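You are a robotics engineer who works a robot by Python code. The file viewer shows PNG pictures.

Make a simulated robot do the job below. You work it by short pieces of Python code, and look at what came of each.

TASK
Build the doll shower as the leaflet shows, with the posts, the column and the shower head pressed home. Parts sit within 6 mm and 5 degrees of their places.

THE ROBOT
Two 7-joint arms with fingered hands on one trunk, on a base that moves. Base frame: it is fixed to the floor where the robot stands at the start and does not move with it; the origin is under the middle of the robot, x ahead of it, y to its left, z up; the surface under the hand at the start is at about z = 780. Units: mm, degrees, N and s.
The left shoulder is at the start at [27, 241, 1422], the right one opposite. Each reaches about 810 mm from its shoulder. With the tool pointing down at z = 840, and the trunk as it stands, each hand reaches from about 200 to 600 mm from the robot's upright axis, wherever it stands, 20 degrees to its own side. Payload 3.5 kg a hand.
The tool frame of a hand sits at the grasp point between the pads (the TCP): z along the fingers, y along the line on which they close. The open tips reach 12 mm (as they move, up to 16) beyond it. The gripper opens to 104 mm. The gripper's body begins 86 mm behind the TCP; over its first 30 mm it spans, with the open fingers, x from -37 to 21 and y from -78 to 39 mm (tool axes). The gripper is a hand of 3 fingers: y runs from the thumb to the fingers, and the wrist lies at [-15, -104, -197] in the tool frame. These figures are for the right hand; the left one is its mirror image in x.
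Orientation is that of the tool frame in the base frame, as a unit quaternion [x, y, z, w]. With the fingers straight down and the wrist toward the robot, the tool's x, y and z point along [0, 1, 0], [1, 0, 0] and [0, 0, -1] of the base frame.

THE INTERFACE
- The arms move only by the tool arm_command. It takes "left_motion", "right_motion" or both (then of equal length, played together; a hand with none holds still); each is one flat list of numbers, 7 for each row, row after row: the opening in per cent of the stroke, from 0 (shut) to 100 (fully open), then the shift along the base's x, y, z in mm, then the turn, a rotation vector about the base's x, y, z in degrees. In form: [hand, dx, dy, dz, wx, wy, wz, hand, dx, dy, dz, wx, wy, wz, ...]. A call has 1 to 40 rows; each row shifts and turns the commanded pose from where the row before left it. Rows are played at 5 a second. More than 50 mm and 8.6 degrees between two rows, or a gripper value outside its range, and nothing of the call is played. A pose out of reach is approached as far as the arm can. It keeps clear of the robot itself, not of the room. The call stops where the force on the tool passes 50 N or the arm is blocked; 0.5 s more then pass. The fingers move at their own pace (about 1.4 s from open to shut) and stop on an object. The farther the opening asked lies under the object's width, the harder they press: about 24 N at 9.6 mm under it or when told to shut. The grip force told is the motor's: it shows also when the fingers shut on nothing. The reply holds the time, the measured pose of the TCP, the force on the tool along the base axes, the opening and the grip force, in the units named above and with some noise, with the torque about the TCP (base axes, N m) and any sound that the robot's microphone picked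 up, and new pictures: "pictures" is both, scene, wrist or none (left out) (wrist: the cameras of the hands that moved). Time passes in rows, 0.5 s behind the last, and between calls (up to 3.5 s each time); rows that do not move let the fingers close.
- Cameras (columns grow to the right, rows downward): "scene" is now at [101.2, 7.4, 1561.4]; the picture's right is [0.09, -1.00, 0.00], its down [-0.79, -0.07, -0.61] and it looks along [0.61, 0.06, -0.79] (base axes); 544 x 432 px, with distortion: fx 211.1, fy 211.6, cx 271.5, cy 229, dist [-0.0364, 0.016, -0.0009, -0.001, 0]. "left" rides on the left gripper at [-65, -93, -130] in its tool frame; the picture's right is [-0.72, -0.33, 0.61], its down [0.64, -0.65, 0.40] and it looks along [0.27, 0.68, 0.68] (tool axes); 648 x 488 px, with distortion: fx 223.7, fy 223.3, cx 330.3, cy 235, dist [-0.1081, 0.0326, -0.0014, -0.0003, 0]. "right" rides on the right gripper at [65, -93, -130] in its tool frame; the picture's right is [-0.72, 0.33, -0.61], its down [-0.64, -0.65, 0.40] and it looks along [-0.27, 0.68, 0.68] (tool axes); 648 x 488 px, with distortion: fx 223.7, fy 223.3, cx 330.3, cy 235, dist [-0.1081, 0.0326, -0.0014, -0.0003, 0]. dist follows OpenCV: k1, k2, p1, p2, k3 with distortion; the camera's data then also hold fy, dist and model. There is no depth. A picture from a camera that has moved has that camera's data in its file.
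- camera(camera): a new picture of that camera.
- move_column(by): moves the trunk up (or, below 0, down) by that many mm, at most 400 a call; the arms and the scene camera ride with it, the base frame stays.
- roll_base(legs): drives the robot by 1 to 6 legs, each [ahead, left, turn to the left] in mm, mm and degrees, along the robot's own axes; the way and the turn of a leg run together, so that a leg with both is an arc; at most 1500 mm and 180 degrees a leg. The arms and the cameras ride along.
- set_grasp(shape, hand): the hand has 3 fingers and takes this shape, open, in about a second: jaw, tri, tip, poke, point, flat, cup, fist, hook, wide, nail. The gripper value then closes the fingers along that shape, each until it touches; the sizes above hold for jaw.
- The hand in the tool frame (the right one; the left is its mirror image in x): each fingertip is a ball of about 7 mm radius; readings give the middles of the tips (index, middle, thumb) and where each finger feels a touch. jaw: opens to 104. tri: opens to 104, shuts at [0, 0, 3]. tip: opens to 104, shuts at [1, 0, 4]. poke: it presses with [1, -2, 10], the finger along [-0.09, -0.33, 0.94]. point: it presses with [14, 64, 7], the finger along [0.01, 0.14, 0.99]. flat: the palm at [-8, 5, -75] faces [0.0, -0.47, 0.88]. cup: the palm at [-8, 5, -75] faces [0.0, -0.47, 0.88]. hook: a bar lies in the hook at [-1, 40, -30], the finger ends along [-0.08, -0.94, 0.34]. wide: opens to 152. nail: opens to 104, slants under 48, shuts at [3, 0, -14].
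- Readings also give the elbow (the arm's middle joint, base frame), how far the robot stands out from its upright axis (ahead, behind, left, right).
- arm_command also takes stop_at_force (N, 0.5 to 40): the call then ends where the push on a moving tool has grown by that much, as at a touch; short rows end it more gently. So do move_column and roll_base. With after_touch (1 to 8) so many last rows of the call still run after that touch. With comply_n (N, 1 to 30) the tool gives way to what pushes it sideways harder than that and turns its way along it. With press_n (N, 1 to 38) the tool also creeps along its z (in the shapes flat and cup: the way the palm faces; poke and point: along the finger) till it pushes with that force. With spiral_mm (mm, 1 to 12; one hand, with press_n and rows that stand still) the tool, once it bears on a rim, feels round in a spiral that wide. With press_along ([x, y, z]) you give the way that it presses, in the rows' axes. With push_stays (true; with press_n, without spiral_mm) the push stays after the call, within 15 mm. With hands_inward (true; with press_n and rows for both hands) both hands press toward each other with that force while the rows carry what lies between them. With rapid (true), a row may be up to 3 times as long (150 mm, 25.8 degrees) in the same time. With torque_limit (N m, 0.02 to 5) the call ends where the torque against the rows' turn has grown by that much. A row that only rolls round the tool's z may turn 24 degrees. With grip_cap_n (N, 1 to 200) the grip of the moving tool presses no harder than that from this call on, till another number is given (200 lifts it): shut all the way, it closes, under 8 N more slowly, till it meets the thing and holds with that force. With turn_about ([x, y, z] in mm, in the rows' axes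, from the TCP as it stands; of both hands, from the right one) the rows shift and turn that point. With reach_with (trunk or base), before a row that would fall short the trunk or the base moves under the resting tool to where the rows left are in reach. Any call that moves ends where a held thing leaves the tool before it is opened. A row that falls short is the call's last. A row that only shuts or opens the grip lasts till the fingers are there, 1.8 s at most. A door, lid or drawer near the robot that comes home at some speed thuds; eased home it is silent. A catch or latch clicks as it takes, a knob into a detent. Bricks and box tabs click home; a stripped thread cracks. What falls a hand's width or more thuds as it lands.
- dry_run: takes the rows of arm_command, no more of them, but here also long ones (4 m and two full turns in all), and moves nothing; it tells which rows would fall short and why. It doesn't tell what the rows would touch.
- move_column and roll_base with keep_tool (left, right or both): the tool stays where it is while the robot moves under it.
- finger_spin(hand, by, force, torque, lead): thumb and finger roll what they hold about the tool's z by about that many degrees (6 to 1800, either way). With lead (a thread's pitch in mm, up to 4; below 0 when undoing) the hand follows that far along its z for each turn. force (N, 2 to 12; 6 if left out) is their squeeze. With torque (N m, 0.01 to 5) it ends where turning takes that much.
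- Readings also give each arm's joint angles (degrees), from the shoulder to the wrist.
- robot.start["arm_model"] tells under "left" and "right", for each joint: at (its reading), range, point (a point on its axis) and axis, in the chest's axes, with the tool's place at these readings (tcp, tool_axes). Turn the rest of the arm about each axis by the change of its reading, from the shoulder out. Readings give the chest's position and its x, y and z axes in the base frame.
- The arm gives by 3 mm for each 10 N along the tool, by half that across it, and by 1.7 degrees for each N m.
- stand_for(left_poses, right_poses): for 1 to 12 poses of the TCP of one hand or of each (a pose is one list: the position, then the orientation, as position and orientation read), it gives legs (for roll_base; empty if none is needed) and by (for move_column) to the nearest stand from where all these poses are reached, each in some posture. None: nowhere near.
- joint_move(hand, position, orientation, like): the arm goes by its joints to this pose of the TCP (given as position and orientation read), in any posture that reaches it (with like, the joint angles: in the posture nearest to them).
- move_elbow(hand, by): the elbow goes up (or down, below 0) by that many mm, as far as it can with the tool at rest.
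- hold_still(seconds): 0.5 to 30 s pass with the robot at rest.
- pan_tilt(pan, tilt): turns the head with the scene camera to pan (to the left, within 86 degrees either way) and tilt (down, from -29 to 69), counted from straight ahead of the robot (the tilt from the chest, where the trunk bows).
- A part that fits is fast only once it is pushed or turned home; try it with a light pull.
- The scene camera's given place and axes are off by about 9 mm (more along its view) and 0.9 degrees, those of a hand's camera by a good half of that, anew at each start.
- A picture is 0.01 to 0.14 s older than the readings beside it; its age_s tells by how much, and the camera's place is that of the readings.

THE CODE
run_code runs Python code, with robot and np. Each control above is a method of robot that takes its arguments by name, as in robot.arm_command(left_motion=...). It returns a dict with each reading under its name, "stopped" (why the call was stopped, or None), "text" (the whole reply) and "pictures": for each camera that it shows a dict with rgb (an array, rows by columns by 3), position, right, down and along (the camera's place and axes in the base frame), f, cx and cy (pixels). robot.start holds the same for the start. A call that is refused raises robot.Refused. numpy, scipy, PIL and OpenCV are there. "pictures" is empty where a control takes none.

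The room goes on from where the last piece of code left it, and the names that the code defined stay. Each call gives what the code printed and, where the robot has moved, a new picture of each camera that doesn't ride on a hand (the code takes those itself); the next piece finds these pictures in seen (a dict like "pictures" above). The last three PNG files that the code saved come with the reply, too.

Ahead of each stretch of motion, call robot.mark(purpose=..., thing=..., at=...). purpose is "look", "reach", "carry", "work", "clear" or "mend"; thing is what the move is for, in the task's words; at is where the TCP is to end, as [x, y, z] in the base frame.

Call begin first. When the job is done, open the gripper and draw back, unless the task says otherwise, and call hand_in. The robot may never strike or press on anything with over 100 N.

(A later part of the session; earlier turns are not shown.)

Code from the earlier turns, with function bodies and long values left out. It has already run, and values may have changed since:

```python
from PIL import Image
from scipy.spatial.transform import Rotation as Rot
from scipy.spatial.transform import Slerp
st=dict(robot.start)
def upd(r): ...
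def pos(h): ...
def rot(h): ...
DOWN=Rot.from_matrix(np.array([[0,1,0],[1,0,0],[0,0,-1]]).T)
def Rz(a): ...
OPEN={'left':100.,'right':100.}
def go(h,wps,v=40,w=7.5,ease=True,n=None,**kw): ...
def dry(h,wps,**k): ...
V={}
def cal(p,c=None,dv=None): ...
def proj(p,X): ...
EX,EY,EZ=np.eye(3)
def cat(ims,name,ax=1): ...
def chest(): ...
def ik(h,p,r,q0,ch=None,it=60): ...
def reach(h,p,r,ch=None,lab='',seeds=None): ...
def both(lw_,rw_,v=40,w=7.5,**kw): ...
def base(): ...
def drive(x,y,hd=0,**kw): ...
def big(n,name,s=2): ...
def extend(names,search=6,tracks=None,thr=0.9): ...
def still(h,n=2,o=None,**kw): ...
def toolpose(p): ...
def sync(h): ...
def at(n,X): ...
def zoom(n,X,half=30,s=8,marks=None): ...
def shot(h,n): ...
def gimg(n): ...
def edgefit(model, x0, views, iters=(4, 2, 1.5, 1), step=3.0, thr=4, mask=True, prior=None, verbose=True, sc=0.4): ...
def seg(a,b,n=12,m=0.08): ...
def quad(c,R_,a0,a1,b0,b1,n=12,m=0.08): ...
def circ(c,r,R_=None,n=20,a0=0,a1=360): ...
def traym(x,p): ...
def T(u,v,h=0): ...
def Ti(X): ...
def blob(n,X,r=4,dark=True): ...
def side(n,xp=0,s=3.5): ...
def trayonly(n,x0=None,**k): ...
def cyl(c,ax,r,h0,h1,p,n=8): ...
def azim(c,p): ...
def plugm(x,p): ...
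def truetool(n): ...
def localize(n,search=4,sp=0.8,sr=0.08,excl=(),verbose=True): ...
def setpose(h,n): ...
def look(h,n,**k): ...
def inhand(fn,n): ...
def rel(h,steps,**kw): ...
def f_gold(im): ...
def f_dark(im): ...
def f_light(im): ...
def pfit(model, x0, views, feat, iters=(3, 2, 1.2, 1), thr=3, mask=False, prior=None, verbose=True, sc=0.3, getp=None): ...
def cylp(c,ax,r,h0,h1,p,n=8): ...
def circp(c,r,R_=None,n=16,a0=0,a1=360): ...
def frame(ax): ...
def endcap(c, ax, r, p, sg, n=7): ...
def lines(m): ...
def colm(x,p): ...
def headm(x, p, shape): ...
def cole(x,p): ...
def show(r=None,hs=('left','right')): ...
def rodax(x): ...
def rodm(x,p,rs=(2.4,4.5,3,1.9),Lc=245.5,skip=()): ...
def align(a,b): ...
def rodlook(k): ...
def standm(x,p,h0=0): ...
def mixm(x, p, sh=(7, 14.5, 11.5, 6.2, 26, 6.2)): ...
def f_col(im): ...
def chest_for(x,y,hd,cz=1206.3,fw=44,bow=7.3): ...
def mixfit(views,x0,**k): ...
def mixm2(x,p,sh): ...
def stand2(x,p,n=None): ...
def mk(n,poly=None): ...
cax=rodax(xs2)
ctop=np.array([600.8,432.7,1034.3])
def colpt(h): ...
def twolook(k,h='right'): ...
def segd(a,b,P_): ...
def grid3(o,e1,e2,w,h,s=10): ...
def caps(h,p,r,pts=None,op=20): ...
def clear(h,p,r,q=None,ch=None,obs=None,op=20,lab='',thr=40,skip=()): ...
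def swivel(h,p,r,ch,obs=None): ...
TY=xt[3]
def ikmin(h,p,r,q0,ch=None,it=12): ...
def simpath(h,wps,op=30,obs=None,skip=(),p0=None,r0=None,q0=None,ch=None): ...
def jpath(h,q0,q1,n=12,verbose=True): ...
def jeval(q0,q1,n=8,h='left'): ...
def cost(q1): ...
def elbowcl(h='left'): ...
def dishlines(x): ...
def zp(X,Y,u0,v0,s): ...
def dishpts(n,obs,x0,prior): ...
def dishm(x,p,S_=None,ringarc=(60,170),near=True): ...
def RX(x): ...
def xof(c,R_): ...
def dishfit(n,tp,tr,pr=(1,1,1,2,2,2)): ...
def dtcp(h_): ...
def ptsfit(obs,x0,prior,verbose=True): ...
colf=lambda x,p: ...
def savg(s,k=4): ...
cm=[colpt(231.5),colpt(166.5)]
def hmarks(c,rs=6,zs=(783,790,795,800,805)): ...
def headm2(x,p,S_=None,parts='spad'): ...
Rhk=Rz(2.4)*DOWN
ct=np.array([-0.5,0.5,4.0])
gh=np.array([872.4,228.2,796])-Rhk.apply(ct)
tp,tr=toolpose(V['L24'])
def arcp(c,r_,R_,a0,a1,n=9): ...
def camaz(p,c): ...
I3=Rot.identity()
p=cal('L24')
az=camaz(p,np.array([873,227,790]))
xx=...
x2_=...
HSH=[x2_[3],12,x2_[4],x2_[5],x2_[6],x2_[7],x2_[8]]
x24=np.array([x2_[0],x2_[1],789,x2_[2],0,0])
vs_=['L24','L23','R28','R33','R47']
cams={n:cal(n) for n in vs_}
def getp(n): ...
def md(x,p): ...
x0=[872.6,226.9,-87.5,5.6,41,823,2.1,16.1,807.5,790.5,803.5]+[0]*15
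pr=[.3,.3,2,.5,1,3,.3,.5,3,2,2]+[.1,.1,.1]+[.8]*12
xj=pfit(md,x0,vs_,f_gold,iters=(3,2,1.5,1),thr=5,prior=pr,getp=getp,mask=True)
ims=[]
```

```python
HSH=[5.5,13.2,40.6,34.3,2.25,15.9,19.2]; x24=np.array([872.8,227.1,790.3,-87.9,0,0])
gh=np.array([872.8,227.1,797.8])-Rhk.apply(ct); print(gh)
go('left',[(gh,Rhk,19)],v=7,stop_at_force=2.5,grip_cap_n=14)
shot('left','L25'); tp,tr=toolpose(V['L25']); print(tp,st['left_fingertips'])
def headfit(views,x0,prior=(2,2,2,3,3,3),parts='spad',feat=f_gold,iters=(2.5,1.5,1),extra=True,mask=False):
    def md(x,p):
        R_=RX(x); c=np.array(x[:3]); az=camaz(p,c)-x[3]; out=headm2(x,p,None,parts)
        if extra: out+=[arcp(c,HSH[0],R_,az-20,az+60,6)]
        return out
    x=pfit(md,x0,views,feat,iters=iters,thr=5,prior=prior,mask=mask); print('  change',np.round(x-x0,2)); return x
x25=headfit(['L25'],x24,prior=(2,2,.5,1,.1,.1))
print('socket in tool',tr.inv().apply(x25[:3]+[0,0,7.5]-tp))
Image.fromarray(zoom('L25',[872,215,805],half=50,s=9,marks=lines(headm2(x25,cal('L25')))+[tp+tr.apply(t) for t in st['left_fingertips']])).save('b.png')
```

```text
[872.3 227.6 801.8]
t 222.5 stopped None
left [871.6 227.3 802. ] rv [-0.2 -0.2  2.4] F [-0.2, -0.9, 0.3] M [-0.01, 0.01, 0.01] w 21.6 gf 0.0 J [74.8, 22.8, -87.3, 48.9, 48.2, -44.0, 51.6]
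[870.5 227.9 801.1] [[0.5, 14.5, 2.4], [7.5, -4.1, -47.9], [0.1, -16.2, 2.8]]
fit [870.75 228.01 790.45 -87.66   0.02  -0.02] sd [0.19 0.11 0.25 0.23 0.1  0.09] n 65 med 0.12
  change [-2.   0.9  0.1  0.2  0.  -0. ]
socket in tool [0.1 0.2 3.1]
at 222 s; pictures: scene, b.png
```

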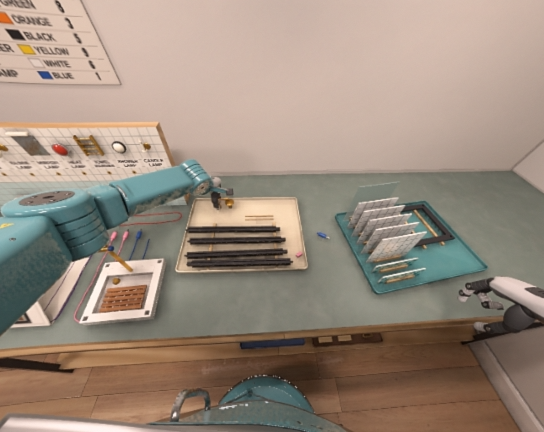

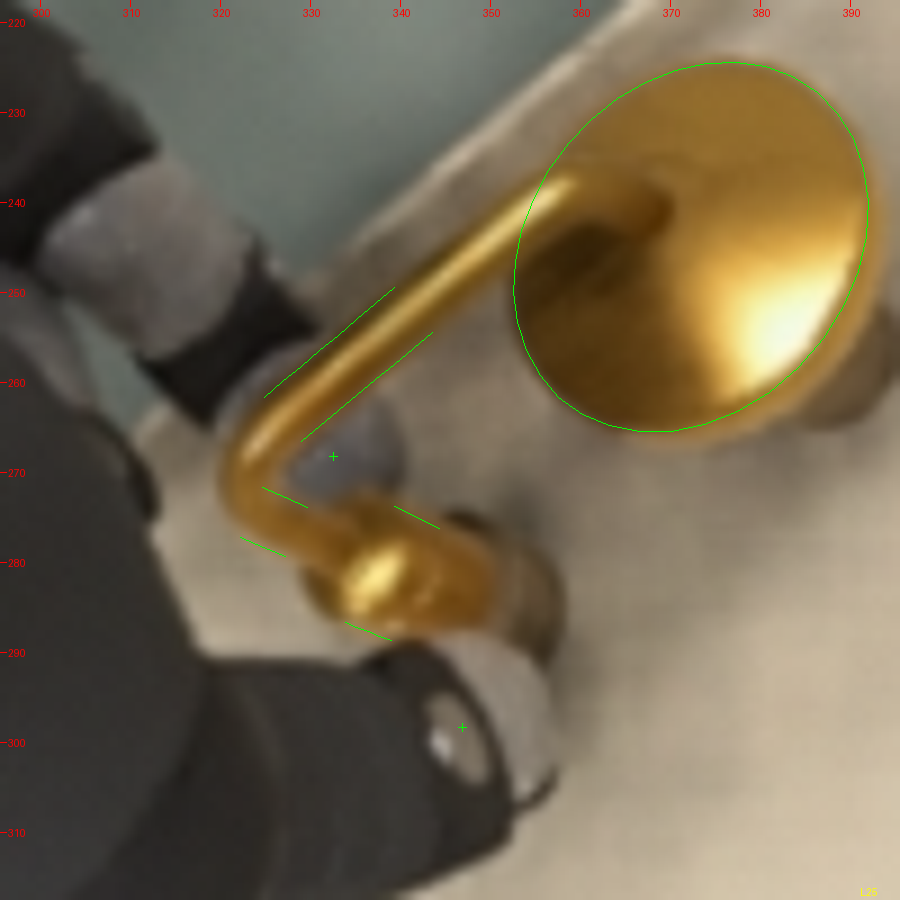

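```python
still('left',3,o=0,grip_cap_n=12)
shot('left','L26'); tp,tr=toolpose(V['L26'])
robot.mark(purpose='carry',thing='shower head',at=[float(a) for a in ctop+[0,0,0]])
if st['left_finger_force']>3 and st['left_grip_width']>3:
    rel('left',[[0,0,4],[0,0,8],[0,0,12]])
shot('left','L27'); tp,tr=toolpose(V['L27'])
t25,r25=toolpose(V['L25']); head_t=(r25.inv().apply(x25[:3]-t25), r25.inv()*RX(x25))
x0_=xof(tp+tr.apply(head_t[0]),tr*head_t[1])
cat([zoom('L26',[355,265],half=48,s=7),zoom('L27',[355,265],half=48,s=7,marks=lines(headm2(x0_,cal('L27'))))],'b.png')
```

```text
t 223.9 stopped None
left [871.9 228.8 802.8] rv [-0.2 -0.2  2.4] F [-2.2, 1.0, -0.4] M [-0.04, -0.01, -0.03] w 10.7 gf 5.1 J [74.8, 23.0, -87.3, 49.1, 48.2, -44.0, 51.7]
  touch left [[-2.5, 5.3, 3.5], None, [-2.3, -6.5, 3.1]] tips [[-0.7, 11.3, 2.8], [7.8, -4.1, -55.9], [0.5, -12.1, 3.2]]
t 225.0 stopped None
left [871.5 227.3 827. ] rv [-0.2 -0.2  2.4] F [0.3, -0.3, -0.1] M [0.04, -0.03, 0.03] w 10.7 gf 5.2 J [78.0, 25.3, -89.4, 54.1, 49.8, -46.8, 53.4]
  touch left [[-2.1, 6.3, 4.1], None, [-2.3, -5.9, 2.5]] tips [[-0.7, 11.3, 2.8], [8.5, -3.8, -58.6], [-1.9, -11.7, 3.1]]
at 225 s; pictures: scene, b.png
```

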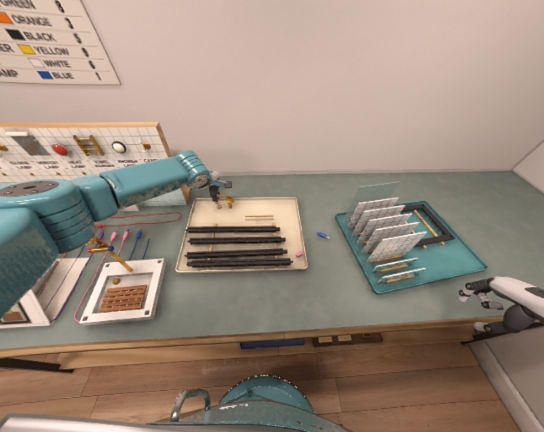

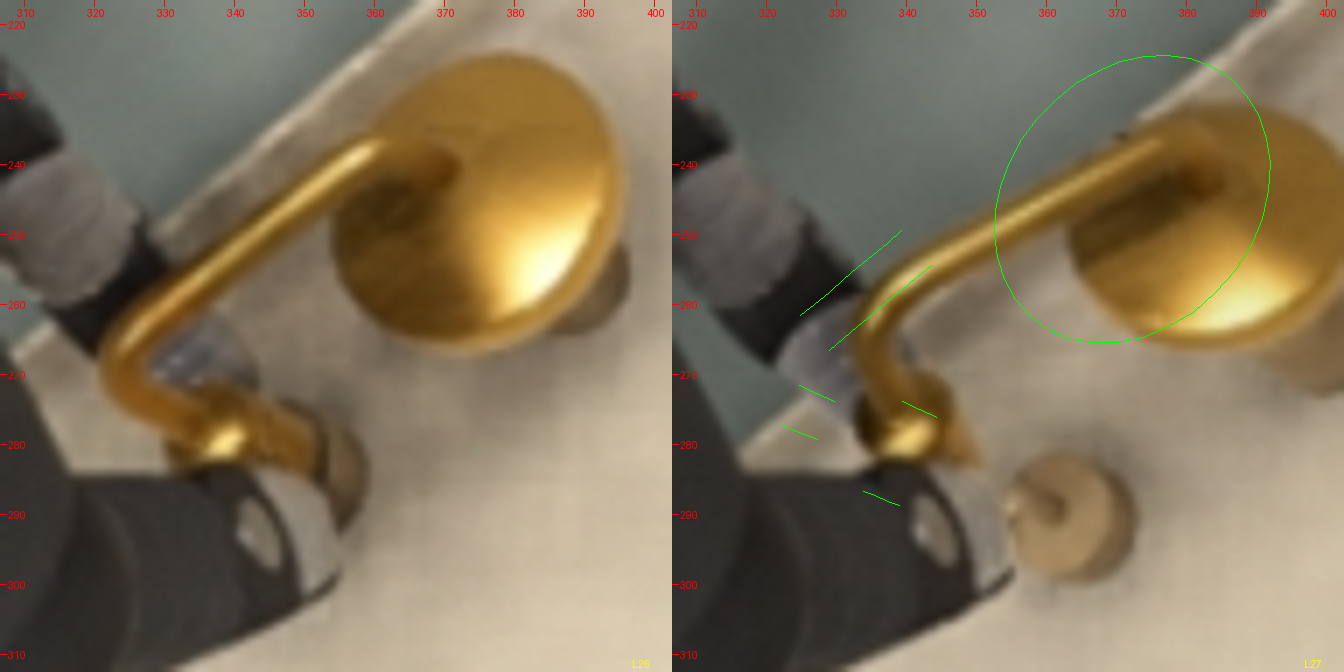

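```python
def headinit(tp,tr,ang,yaw=0,c0=(-2.3,0,3.3)):
    Rr_=Rz(0); Rt_=Rot.from_rotvec([0,np.radians(ang),0])*Rot.from_rotvec([0,0,np.radians(yaw)])*head_t0[1]
    return xof(tp+tr.apply(np.array(c0)-Rt_.apply([0,0,7.3])),tr*Rt_)
head_t0=head_t
best=None
p=cal('L27')
for ang in range(-40,41,5):
    for yaw in (-10,-5,0,5,10):
        x=headinit(tp,tr,ang,yaw); R_=RX(x)
        e=np.linalg.norm(proj(p,x[:3]+R_.apply([40.6,0,22]))[0]-[382.5,242.5])+np.linalg.norm(proj(p,x[:3]+R_.apply([3,0,31.5]))[0]-[335.5,261])
        if best is None or e<best[0]: best=(e,ang,yaw,x)
print(best)
x27=headfit(['L27'],best[3],prior=(1.5,1.5,1.5,6,6,6),iters=(3,2,1.5,1),parts='pad',extra=False)
shot('left','L28'); print(robot.camera(camera='left')['text'][:200])
t28,r28=toolpose(V['L28'])
x28=headfit(['L28'],x27,prior=(1.5,1.5,1.5,6,6,6),iters=(3,2,1.5,1),parts='pad',extra=False)
cat([zoom('L27',[362,262],half=48,s=7,marks=lines(headm2(x27,cal('L27')))),zoom('L28',[362,262],half=48,s=7,marks=lines(headm2(x28,cal('L28'))))],'b.png')
```

```text
(np.float64(2.8383948178879783), 20, -5, array([871. , 228.7, 815.6, -82.7,  20.1,   0.9]))
fit [872.7  229.63 814.58 -85.03  23.12   2.24] sd [0.83 0.15 0.79 0.88 0.7  0.67] n 47 med 0.15
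  change [ 1.7  1.  -1.  -2.3  3.   1.4]
taken
fit [874.22 229.81 813.76 -86.59  22.73   1.12] sd [0.81 0.13 0.8  0.89 0.75 0.67] n 49 med 0.13
  change [ 1.5  0.2 -0.8 -1.6 -0.4 -1.1]
at 225 s; pictures: b.png
```

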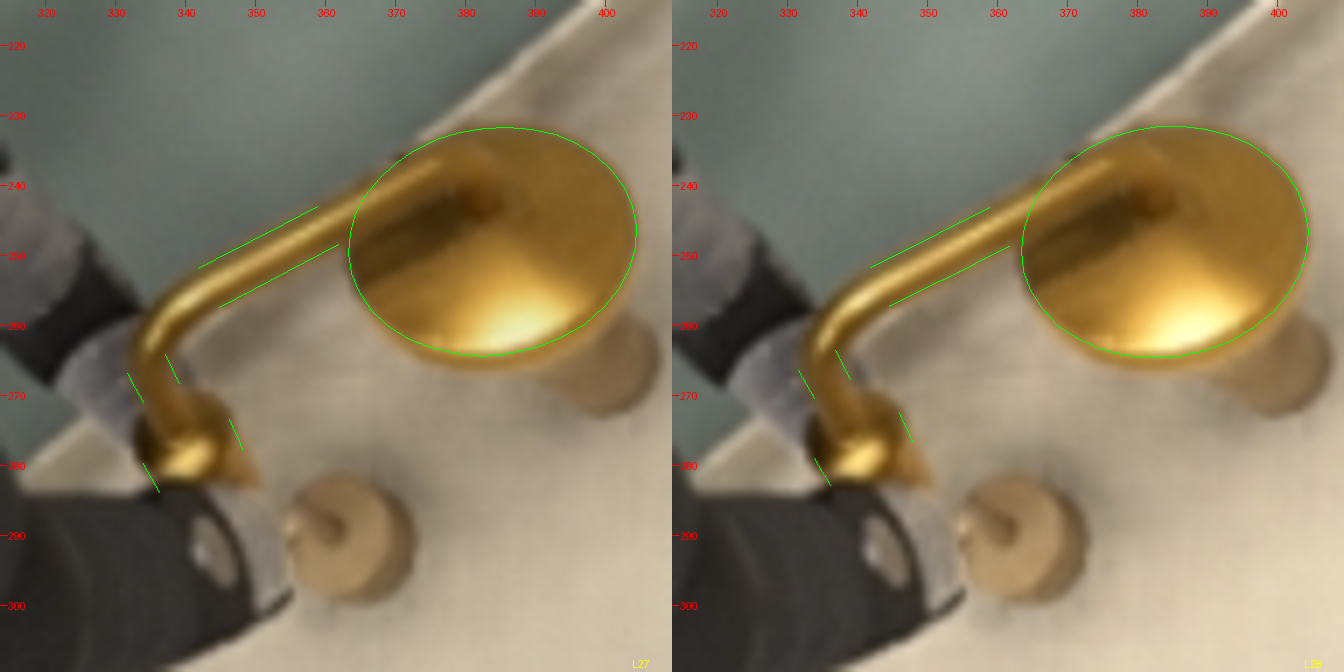

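```python
p=cal('L28'); az=camaz(p,np.array([873,227,790]))
xx=pfit(lambda x,p:[arcp([x[0],x[1],783],7.9,I3,az-85,az+85,16)],[872.3,227.2],['L28'],f_dark,iters=(2,1.2),thr=5,prior=[2,2])
Image.fromarray(zoom('L28',[358,286],half=20,s=20,marks=hmarks(xx,7.9,(783,790))+hmarks(xx,1.8,(790,795,800))+[x28[:3]])).save('b.png')
print(t28,x28)
```

```text
fit [871.   227.12] sd [0.11 0.11] n 16 med 0.07
[871.  228.5 825.7] [874.2 229.8 813.8 -86.6  22.7   1.1]
at 225 s; pictures: b.png
```

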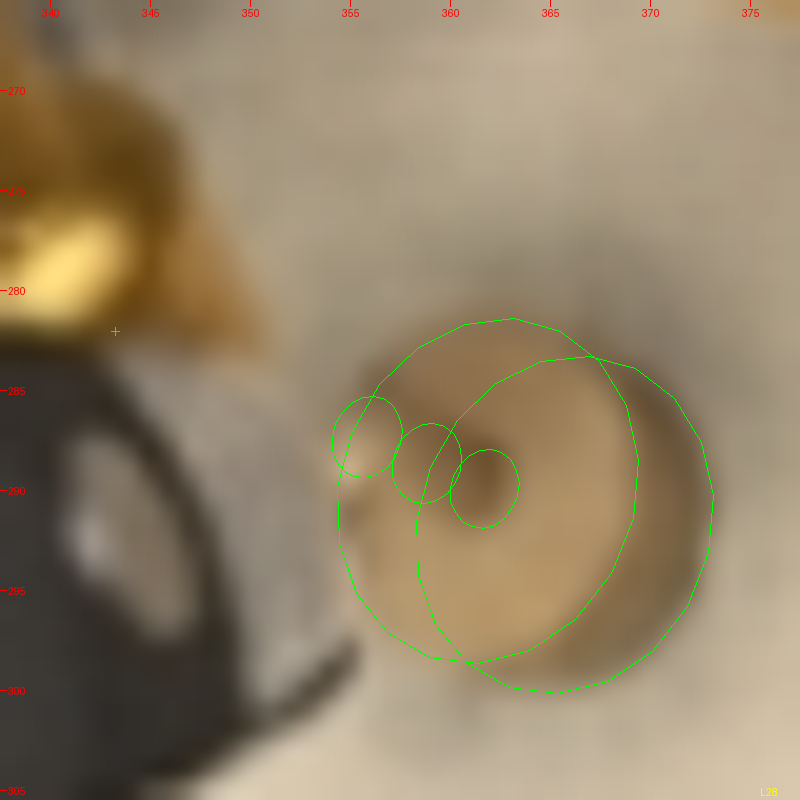

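```python
def headtool(n,tp,tr,y0,pr=(1,.3,.3,.6,8,5,3),parts='spad'):
    # y: pinch point in tool (3), height on socket, pitch, yaw, roll
    def X_(y):
        Rt_=Rot.from_rotvec(np.radians([y[6],0,0]))*Rot.from_rotvec([0,np.radians(y[4]),0])*Rot.from_rotvec([0,0,np.radians(y[5])])*head_t0[1]
        return xof(tp+tr.apply(np.array(y[:3])-Rt_.apply([0,0,y[3]])),tr*Rt_)
    def md(y,p):
        x=X_(y); o=headm2(x,p,None,parts)
        if 's' in parts: o.pop(thumbside(o,p))
        return o
    y=pfit(md,y0,[n],f_gold,iters=(3,2,1.5,1),thr=5,prior=pr); return y,X_(y)
def thumbside(o,p): return int(np.argmax([proj(p,l[0])[:,1].mean()-proj(p,l[0])[:,0].mean()*.5 for l in o[:2]]))
y28,x28=headtool('L28',t28,r28,[-1,0,3.2,7.3,23,-3,0]); print(x28)
robot.mark(purpose='mend',thing='shower head (back on its peg to grip anew)',at=[872.3,227.0,802])
rel('left',[[0,-0.5,-3],[0,-0.6,-4],[0,-0.4,-3]],stop_at_force=2.5)
shot('left','L29'); tp,tr=toolpose(V['L29'])
p=cal('L29'); xx=pfit(lambda x,p:[arcp([x[0],x[1],783],7.9,I3,az-85,az+85,16)],[871.5,227.2],['L29'],f_dark,iters=(2.5,2,1.2),thr=5,prior=[2,2])
y0=y28.copy(); y0[4]=15
y29,x29=headtool('L29',tp,tr,y0); print(x29,tp)
Image.fromarray(zoom('L29',[360,265],half=48,s=9,marks=lines(headm2(x29,p))+hmarks(xx,7.9,(783,790))+hmarks(xx,2,(801,))+[x29[:3]])).save('b.png')
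```

```text
fit [-2.12  0.14  3.22  7.18 24.18 -5.4   2.42] sd [0.15 0.28 0.28 0.41 0.45 0.47 0.48] n 54 med 0.2
[870.9 229.3 816.  -82.8  24.2   3.3]
t 226.1 stopped None
left [871.5 226.6 814.8] rv [-0.2 -0.2  2.4] F [-0.4, -0.7, -0.8] M [0.01, 0.03, -0.01] w 10.7 gf 5.5 J [76.9, 24.2, -89.3, 52.0, 49.4, -45.4, 53.2]
  touch left [[-2.1, 6.1, 4.0], None, [-2.3, -6.0, 3.2]] tips [[-0.7, 11.3, 2.8], [8.5, -3.8, -58.6], [-1.9, -11.7, 3.1]]
fit [872.2  226.74] sd [0.11 0.11] n 15 med 0.07
fit [-2.1   0.25  3.26  7.3  18.85 -5.33  2.45] sd [0.12 0.27 0.27 0.39 0.5  0.54 0.46] n 51 med 0.14
[871.8 226.6 805.  -82.7  18.8   3.1] [871.8 226.4 815.2]
at 226 s; pictures: scene, b.png
```

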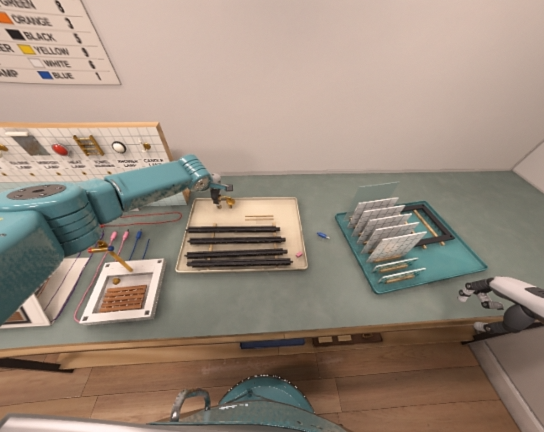

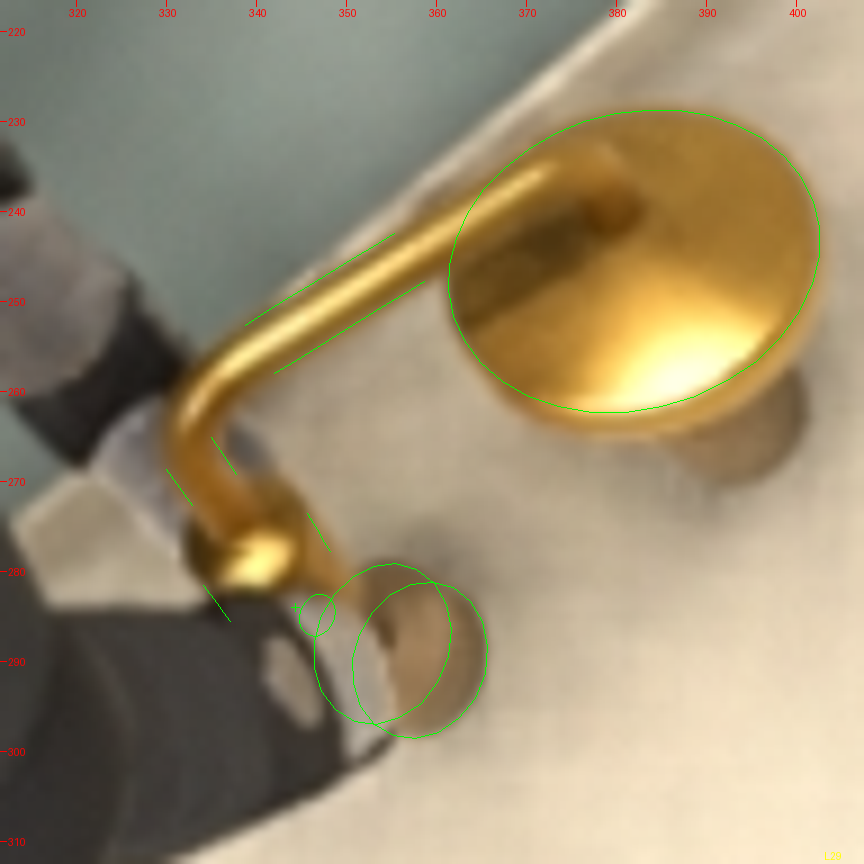

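```python
rel('left',[[0.4,0.6,-2.5],[0,0.3,-2],[0,0.4,-2],[0,0.4,-2.5],[0,0.4,-2.5],[0,0.3,-2],[0,0.1,-1]],stop_at_force=2.5)
shot('left','L30'); tp,tr=toolpose(V['L30'])
y0=y29.copy(); y0[4]=3
y30,x30=headtool('L30',tp,tr,y0); print(x30,tp)
Image.fromarray(zoom('L30',[360,265],half=48,s=9,marks=lines(headm2(x30,cal('L30'))))).save('b.png')
```

```text
t 227.9 stopped None
left [872.9 228.7 801.4] rv [-0.2 -0.2  2.4] F [-0.4, 0.2, 0.9] M [0.04, 0.01, 0.0] w 12.1 gf 5.4 J [75.5, 23.0, -89.1, 49.0, 49.3, -43.4, 52.2]
  touch left [[-1.9, 5.8, 3.0], None, [-2.3, -5.8, 2.2]] tips [[-0.7, 11.3, 2.8], [8.5, -3.8, -58.6], [-0.5, -12.6, 1.6]]
fit [-1.49  0.51  3.15  6.83  0.23 -4.12  2.66] sd [0.15 0.23 0.28 0.38 0.57 0.4  0.49] n 51 med 0.18
[872.2 227.9 791.1 -83.5   0.2   2.6] [872.  229.3 801. ]
at 228 s; pictures: scene, b.png
```

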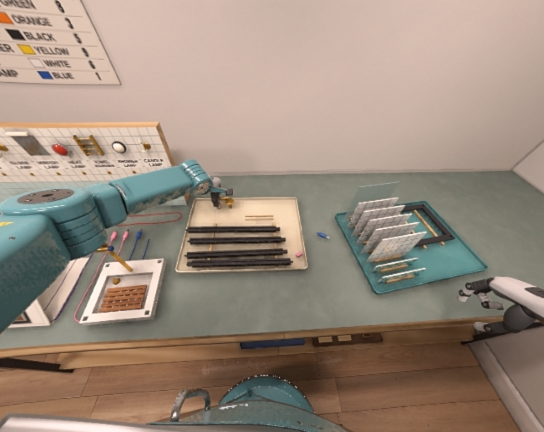

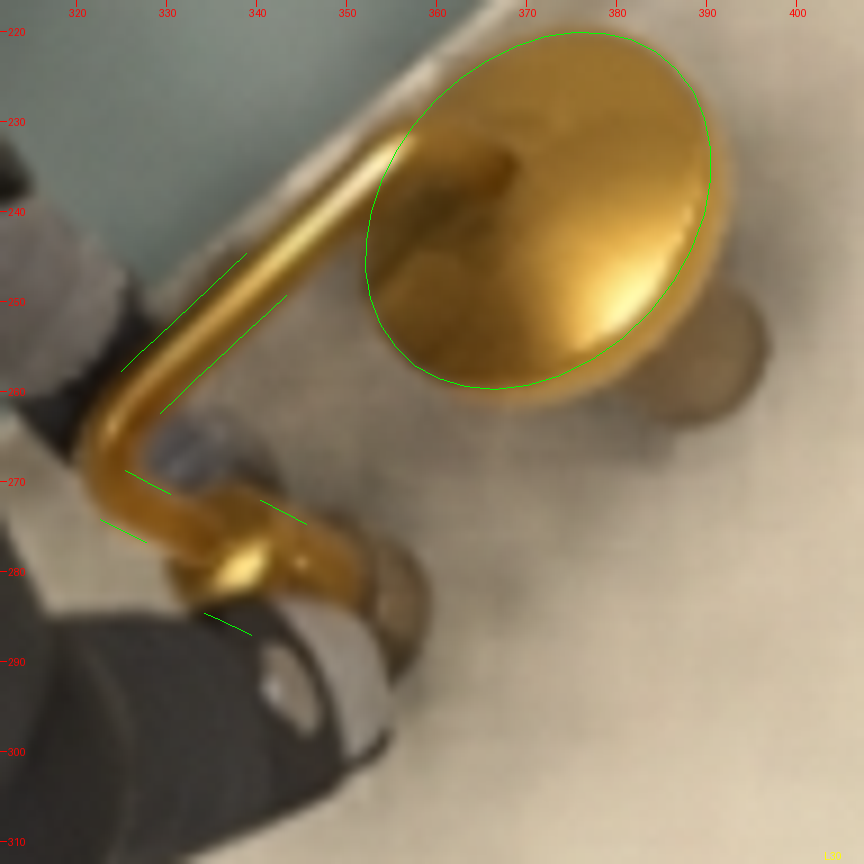

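```python
still('left',1,o=24)
Rhk=Rz(6)*DOWN
sync('left')
go('left',[(pos('left')+[0,0,28],Rhk,50)],v=14)
r=upd(robot.set_grasp(shape='tri',hand='left')); OPEN['left']=100; print(st['left_fingertips'])
still('left',1,o=24)
print(st['left_fingertips'])
shot('left','L31'); tp,tr=toolpose(V['L31'])
x31=headfit(['L31'],np.array([872.2,227.4,790.3,-84.5,0,0]),prior=(2,2,.5,3,.3,.3))
Image.fromarray(zoom('L31',[352,270],half=52,s=8,marks=lines(headm2(x31,cal('L31')))+[tp+tr.apply(t) for t in st['left_fingertips']])).save('b.png')
print(tr.inv().apply(x31[:3]+[0,0,7.5]-tp))
```

```text
t 229.4 stopped None
left [872.9 228.7 801.3] rv [-0.2 -0.2  2.4] F [-0.5, -0.8, -0.2] M [0.02, 0.0, 0.02] w 27.5 gf 0.1 J [75.5, 23.0, -89.1, 49.0, 49.3, -43.4, 52.3]
t 230.6 stopped None
left [872.2 230.4 830.2] rv [ 0.2 -0.2  6. ] F [0.3, -0.2, -0.4] M [0.01, -0.01, 0.01] w 50.9 gf 0.0 J [77.9, 24.8, -88.3, 54.4, 47.0, -49.7, 57.4]
[[-7.6, 57.8, 3.6], [8.9, 54.1, 3.9], [0.2, -58.8, 2.0]]
t 233.6 stopped None
left [872.  230.3 829.9] rv [ 0.2 -0.2  6. ] F [-0.1, 0.3, -0.6] M [0.02, 0.0, 0.01] w 25.4 gf 0.1 J [77.8, 24.8, -88.3, 54.4, 47.1, -49.7, 57.4]
[[-9.1, 19.2, 4.9], [9.6, 19.8, 3.5], [-0.1, -20.6, 2.2]]
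fit [872.28 227.39 790.3  -82.87   0.16  -0.06] sd [0.23 0.14 0.33 0.3  0.24 0.21] n 63 med 0.15
  change [ 0.1 -0.  -0.   1.6  0.2 -0.1]
[-1.8  0.1 30.7]
at 234 s; pictures: scene, b.png
```

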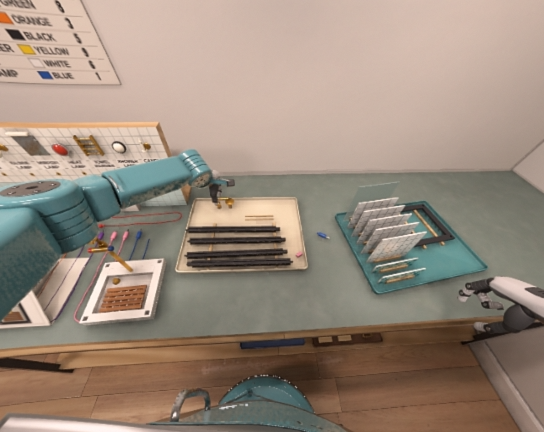

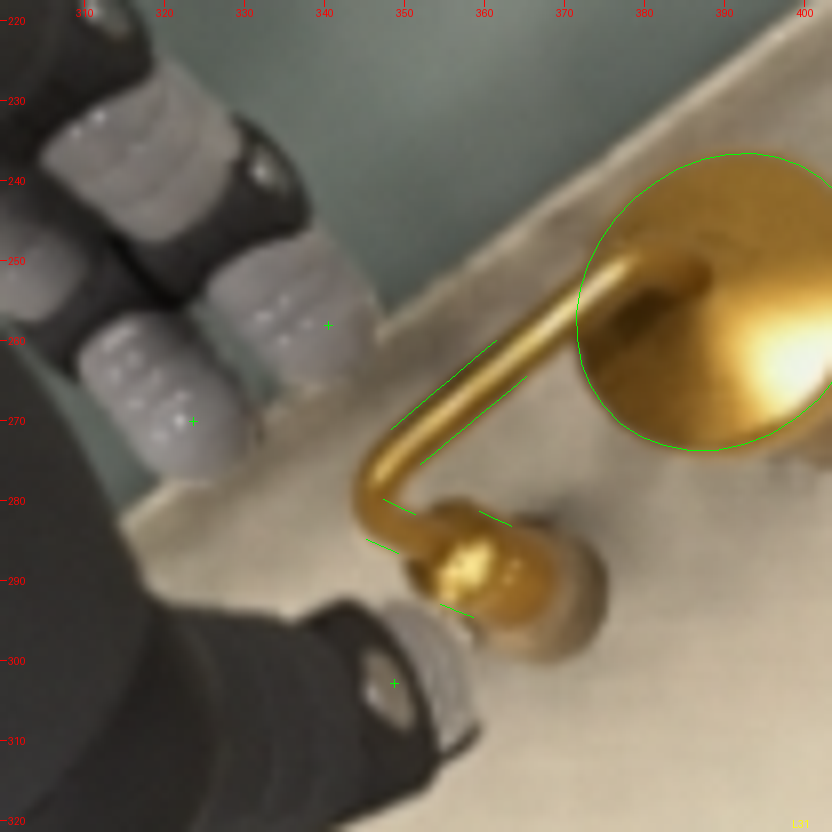

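```python
Rhk=Rz(7)*DOWN
ct3=np.array([0.2,1.8,3.7]); gh=x31[:3]+[0,0,7.5]-Rhk.apply(ct3); print(gh,tp)
robot.mark(purpose='reach',thing='shower head',at=[float(a) for a in gh])
go('left',[(gh+[0,0,15],Rhk,21),(gh,Rhk,19)],v=8,stop_at_force=2.5)
shot('left','L32'); tp,tr=toolpose(V['L32'])
x32=headfit(['L32'],x31,prior=(2,2,.5,3,.3,.3)); print(tr.inv().apply(x32[:3]+[0,0,7.5]-tp),st['left_fingertips'])
Image.fromarray(zoom('L32',[352,270],half=52,s=8,marks=lines(headm2(x32,cal('L32')))+[tp+tr.apply(t) for t in st['left_fingertips']])).save('b.png')
```

```text
[870.5 227.  801.5] [871.9 229.1 828.5]
t 235.3 stopped None
left [870.2 228.1 803.2] rv [0.3 0.2 7.1] F [-0.2, 0.4, -0.7] M [0.03, 0.02, -0.01] w 19.4 gf 0.0 J [75.3, 21.8, -88.2, 49.0, 45.8, -47.3, 58.0]
fit [871.63 227.35 789.84 -82.1    0.37  -0.04] sd [0.22 0.16 0.3  0.29 0.22 0.21] n 60 med 0.18
  change [-0.6 -0.  -0.5  0.8  0.2  0. ]
[0.2 1.6 3.9] [[-8.2, 17.9, 4.0], [9.5, 17.5, 3.6], [0.3, -18.1, 2.8]]
at 235 s; pictures: scene, b.png
```

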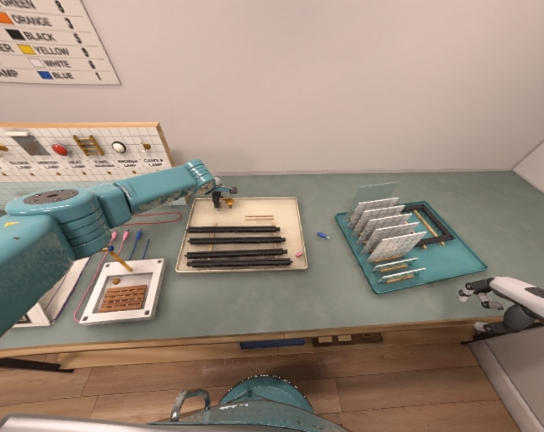

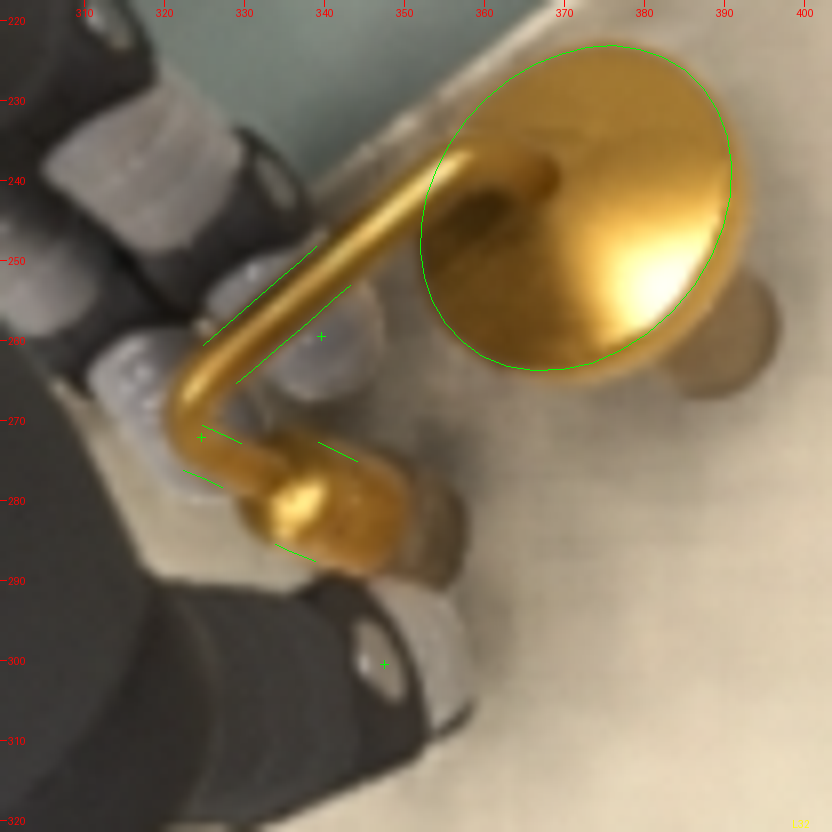

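```python
still('left',3,o=0,grip_cap_n=12)
shot('left','L33')
ok=st.get('left_touch') and sum(t is not None for t in st['left_touch'])==3
print(ok)
if ok:
    robot.mark(purpose='carry',thing='shower head',at=[float(a) for a in ctop])
    rel('left',[[0,0,4],[0,0,8],[0,0,12]])
shot('left','L34'); tp,tr=toolpose(V['L34'])
y34,x34=headtool('L34',tp,tr,[0.2,1.6,3.9,7.5,0,0,0],pr=(1,.7,.3,.6,8,5,3)); print(x34)
cat([zoom('L33',[355,265],half=48,s=7),zoom('L34',[355,265],half=48,s=7,marks=lines(headm2(x34,cal('L34'))))],'b.png')
```

```text
t 237.0 stopped None
left [870.2 228.  803.6] rv [0.2 0.1 7.1] F [-0.7, 0.8, 0.4] M [0.01, -0.06, -0.02] w 4.6 gf 8.5 J [75.3, 21.8, -88.2, 49.2, 45.6, -47.3, 58.2]
  touch left [[-4.5, 3.3, 3.0], [4.8, 5.8, 11.1], [1.5, -4.9, 2.3]] tips [[-9.4, 7.7, 3.8], [8.9, 7.8, 4.5], [-0.1, -9.6, 2.7]]
True
t 238.1 stopped None
left [870.6 226.9 826.1] rv [0.2 0.2 7.1] F [0.8, -0.1, 0.8] M [0.01, 0.02, 0.01] w 5.3 gf 8.4 J [78.4, 24.3, -89.9, 54.2, 47.4, -50.1, 59.5]
  touch left [[-5.3, 4.9, 2.0], [5.6, 3.2, 3.4], [0.9, -3.7, 1.6]] tips [[-9.4, 7.7, 3.8], [8.9, 5.2, 3.9], [0.0, -10.1, 2.2]]
fit [-0.9   1.76  3.87  7.38  0.8   3.47 -0.91] sd [0.3  0.45 0.29 0.48 0.96 0.65 1.2 ] n 22 med 0.33
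[871.6 226.  814.7 -86.6   1.3  -0.7]
at 238 s; pictures: scene, b.png
```

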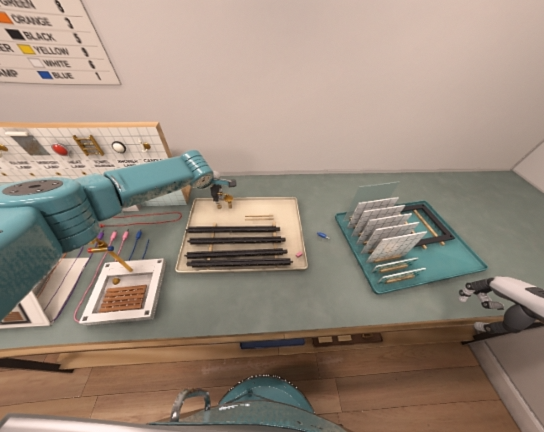

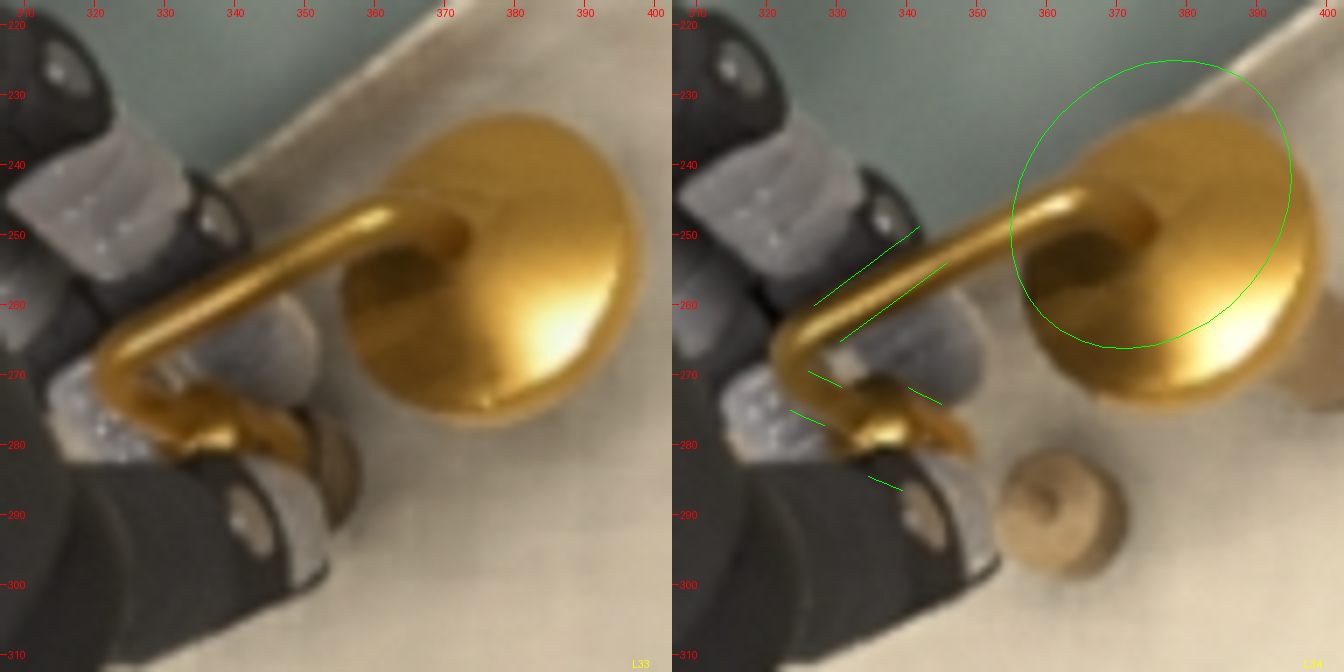

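```python
y34,x34=headtool('L34',tp,tr,[0.4,1.3,3.9,7.5,2,13,0],pr=(.7,.5,.3,.6,5,5,3)); print(x34)
Image.fromarray(zoom('L34',[358,262],half=48,s=9,marks=lines(headm2(x34,cal('L34')))+[x34[:3]])).save('b.png')
head_t=(tr.inv().apply(x34[:3]-tp), tr.inv()*RX(x34)); print(head_t[0])
Rhead=align(EZ,cax)*Rz(TY+180); Rhp=Rhead*head_t[1].inv()
def htcp(h_): return colpt(h_)-Rhp.apply(head_t[0])
print(htcp(231.5+20),np.degrees((Rhp*DOWN.inv()).as_rotvec()))
Rmid=Slerp([0,1],Rot.concatenate([rot('left'),Rhp]))
wp=[([845,240,950],Rmid(0.12)),([750,330,1065],Rmid(0.55)),(htcp(231.5+22),Rhp),(htcp(220),Rhp)]
x=dry('left',wp)
for w_ in wp: reach('left',w_[0],w_[1],None,'',seeds=[[85,50,-90,90,80,-40,50]]); swivel('left',w_[0],w_[1],chest())
```

```text
fit [ 0.05  2.19  3.81  7.07  3.57 12.97  2.23] sd [0.19 0.33 0.28 0.4  0.57 0.36 0.62] n 50 med 0.19
[871.5 227.3 815.1 -96.2   3.7   2.8]
[ 0.5  1.9 10.9]
[ 599.9  435.5 1065. ] [ -5.1  -0.6 -70.6]
every row is in reach
left fingertips at the last pose, as now bent (base frame): [[595.0, 425.0, 1031.0], [611.0, 433.0, 1031.0], [598.0, 445.0, 1032.0]]
            l err 0 margin 53 q [ 86.  38. -81.  77.  55. -62.  48.] elbow [ 519.  431. 1155.] wrist [ 741.  261. 1147.]
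   swivel clearance [138, 87, 47, 67, 119] D 490
            l err 0 margin 50 q [ 92.  65. -72.  93.  93. -65.  -2.] elbow [ 432.  535. 1197.] wrist [ 676.  412. 1259.]
   swivel clearance [74, 47, 91, 147, 181] D 442
            l err 0 margin 34 q [ 86.  89. -68.  97. 127. -81. -56.] elbow [ 314.  586. 1206.] wrist [ 587.  553. 1257.]
   swivel clearance [57, 114, 139, 163, 166] D 427
            l err 0 margin 37 q [ 81.  90. -70.  98. 127. -76. -60.] elbow [ 311.  587. 1203.] wrist [ 588.  553. 1223.]
   swivel clearance [54, 100, 117, 132, 133] D 424
at 238 s; pictures: scene, b.png
```

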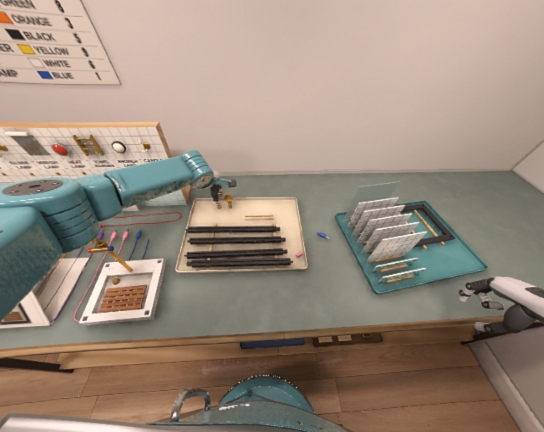

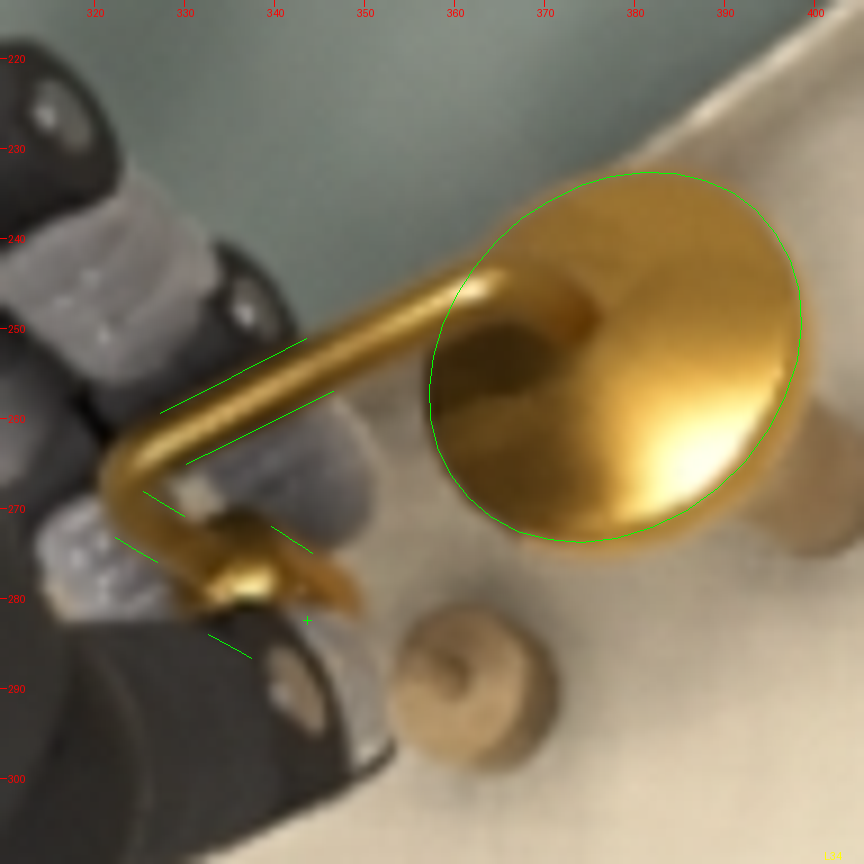

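```python
robot.mark(purpose='carry',thing='shower head',at=[float(a) for a in htcp(221)])
sync('left')
bt=np.array([168,150,8.]); b0=base()
def unride(p_,r_,b0,b1):
    Rr_=Rz(b0[2]-b1[2]); return np.r_[b0[:2],0]+Rr_.apply(np.array(p_)-np.r_[b1[:2],0]), Rr_*r_
pa,ra=unride(htcp(231.5+45)+[25,-25,0],Rz(12)*Rhp,b0,bt); print(pa,np.degrees((ra*DOWN.inv()).as_rotvec()))
Rmid=Slerp([0,1],Rot.concatenate([rot('left'),ra]))
wp=[([845,232,945],Rmid(0.15),0),(pa,ra,0)]
x=dry('left',wp)
for w_ in wp: reach('left',w_[0],w_[1],None,'',seeds=[[85,50,-90,90,80,-40,50]]); swivel('left',w_[0],w_[1],chest())
c_=chest_for(*bt,cz=1201)
for h_ in (255,220): reach('left',htcp(h_),Rhp,c_,'',seeds=[[85,50,-90,90,80,-40,0]]); swivel('left',htcp(h_),Rhp,c_)
```

```text
[ 674.7  206.  1090. ] [ -5.2  -0.6 -71.6]
every row is in reach
left fingertips at the last pose, as now bent (base frame): [[669.0, 196.0, 1088.0], [686.0, 204.0, 1087.0], [672.0, 216.0, 1088.0]]
            l err 0 margin 54 q [ 85.  38. -81.  77.  55. -61.  46.] elbow [ 520.  428. 1151.] wrist [ 742.  258. 1142.]
   swivel clearance [137, 89, 48, 65, 117] D 491
            l err 0 margin 43 q [ 91.  55. -67. 100. 108. -72. -21.] elbow [ 469.  504. 1192.] wrist [ 664.  324. 1280.]
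   swivel clearance [130, 60, 75, 149, 206] D 417
            l err 0 margin 38 q [ 88.  58. -66.  98. 115. -77. -38.] elbow [ 342.  663. 1180.] wrist [ 587.  553. 1258.]
   swivel clearance [85, 107, 133, 161, 167] D 424
            l err 0 margin 41 q [ 83.  59. -66.  99. 113. -74. -41.] elbow [ 337.  664. 1166.] wrist [ 588.  553. 1223.]
   swivel clearance [81, 94, 112, 130, 133] D 421
at 238 s; pictures: scene
```

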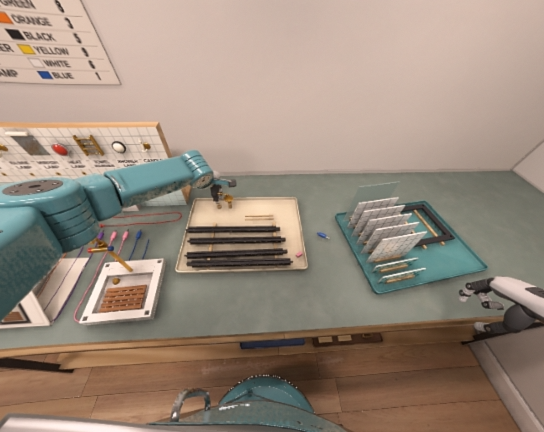

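```python
go('left',wp,v=36,w=6)
if st['left_finger_force']>3 and pos('left')[2]>1080:
    drive(*bt)
    sync('left')
    go('left',[(htcp(231.5+18),Rhp,0)],v=20,w=5)
    n,s,tp,tr=twolook(64,'left'); savg(s)
    y64,x64=headtool(n,tp,tr,y34,pr=(.7,.5,.3,.6,3,3,3)); print(x64,colpt(231.5+18))
    cat([zoom(n,[358,268],half=48,s=7,marks=lines(headm2(x64,cal(n)))+[x64[:3]]+cm),zoom(s,x64[:3]+[-15,0,0],half=34,s=10,marks=lines(headm2(x64,cal(s)))+[x64[:3]]+cm)],'b.png')
```

```text
t 241.7 stopped None
left [ 675.8  206.6 1091.1] rv [ -4.8  -0.3 -71.5] F [-0.2, 0.6, -0.5] M [-0.02, 0.0, 0.03] w 5.2 gf 8.3 J [95.0, 55.9, -71.9, 99.8, 109.5, -70.1, -22.1]
  touch left [[-6.0, 5.3, 3.3], [4.9, 4.3, 4.8], [0.5, -4.2, 1.5]] tips [[-9.5, 7.4, 3.6], [9.3, 5.7, 4.4], [0.0, -9.2, 1.7]]
base [162.  150.5   7.9] None
t 243.4 stopped None
left [ 625.9  411.8 1091.7] rv [ -4.7  -1.  -58.4] F [0.4, 0.2, 0.1] M [0.03, 0.04, -0.01] w 5.2 gf 8.4 J [94.9, 55.9, -71.9, 99.8, 109.6, -69.9, -22.2]
right [ 552.6 -207.6  900.1] rv [ 5.   0.7 15. ] F [-0.2, -0.2, 0.2] M [-0.02, -0.03, 0.01] w 40.6 gf 0.0 J [49.4, 109.2, -77.9, 131.6, 52.2, -20.6, 43.6]
  touch left [[-6.1, 5.0, 2.9], [4.8, 3.9, 4.2], [1.3, -3.7, 2.2]] tips [[-9.5, 7.4, 3.6], [9.3, 5.7, 4.4], [0.0, -9.2, 1.7]]
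t 244.6 stopped None
left [ 599.3  436.6 1063.7] rv [ -5.4  -0.5 -70.7] F [0.7, 0.0, -0.3] M [0.01, -0.05, 0.0] w 5.1 gf 8.6 J [89.7, 59.0, -70.0, 98.1, 116.5, -74.8, -39.8]
  touch left [[-5.2, 5.7, 3.2], [5.4, 3.4, 4.0], [0.8, -4.6, 2.2]] tips [[-7.6, 9.4, 2.7], [9.2, 7.4, 3.6], [0.0, -9.2, 1.7]]
loc L64 136 med 0.22 [ 0.43  0.45 -1.66 -0.09 -0.   -0.06] sd [0.36 0.2  0.15]
loc S164 319 med 0.11 [ 0.06 -0.12  0.09  0.   -0.01 -0.01] sd [0.24 0.25 0.17]
fit [ 0.17  2.67  3.34  5.19  2.66 16.7   1.4 ] sd [0.22 0.36 0.28 0.37 0.51 0.27 0.55] n 49 med 0.22
[ 600.4  434.1 1054.6 -177.6   -2.1    0.3] [ 600.6  433.  1052.3]
at 245 s; pictures: scene, b.png
```

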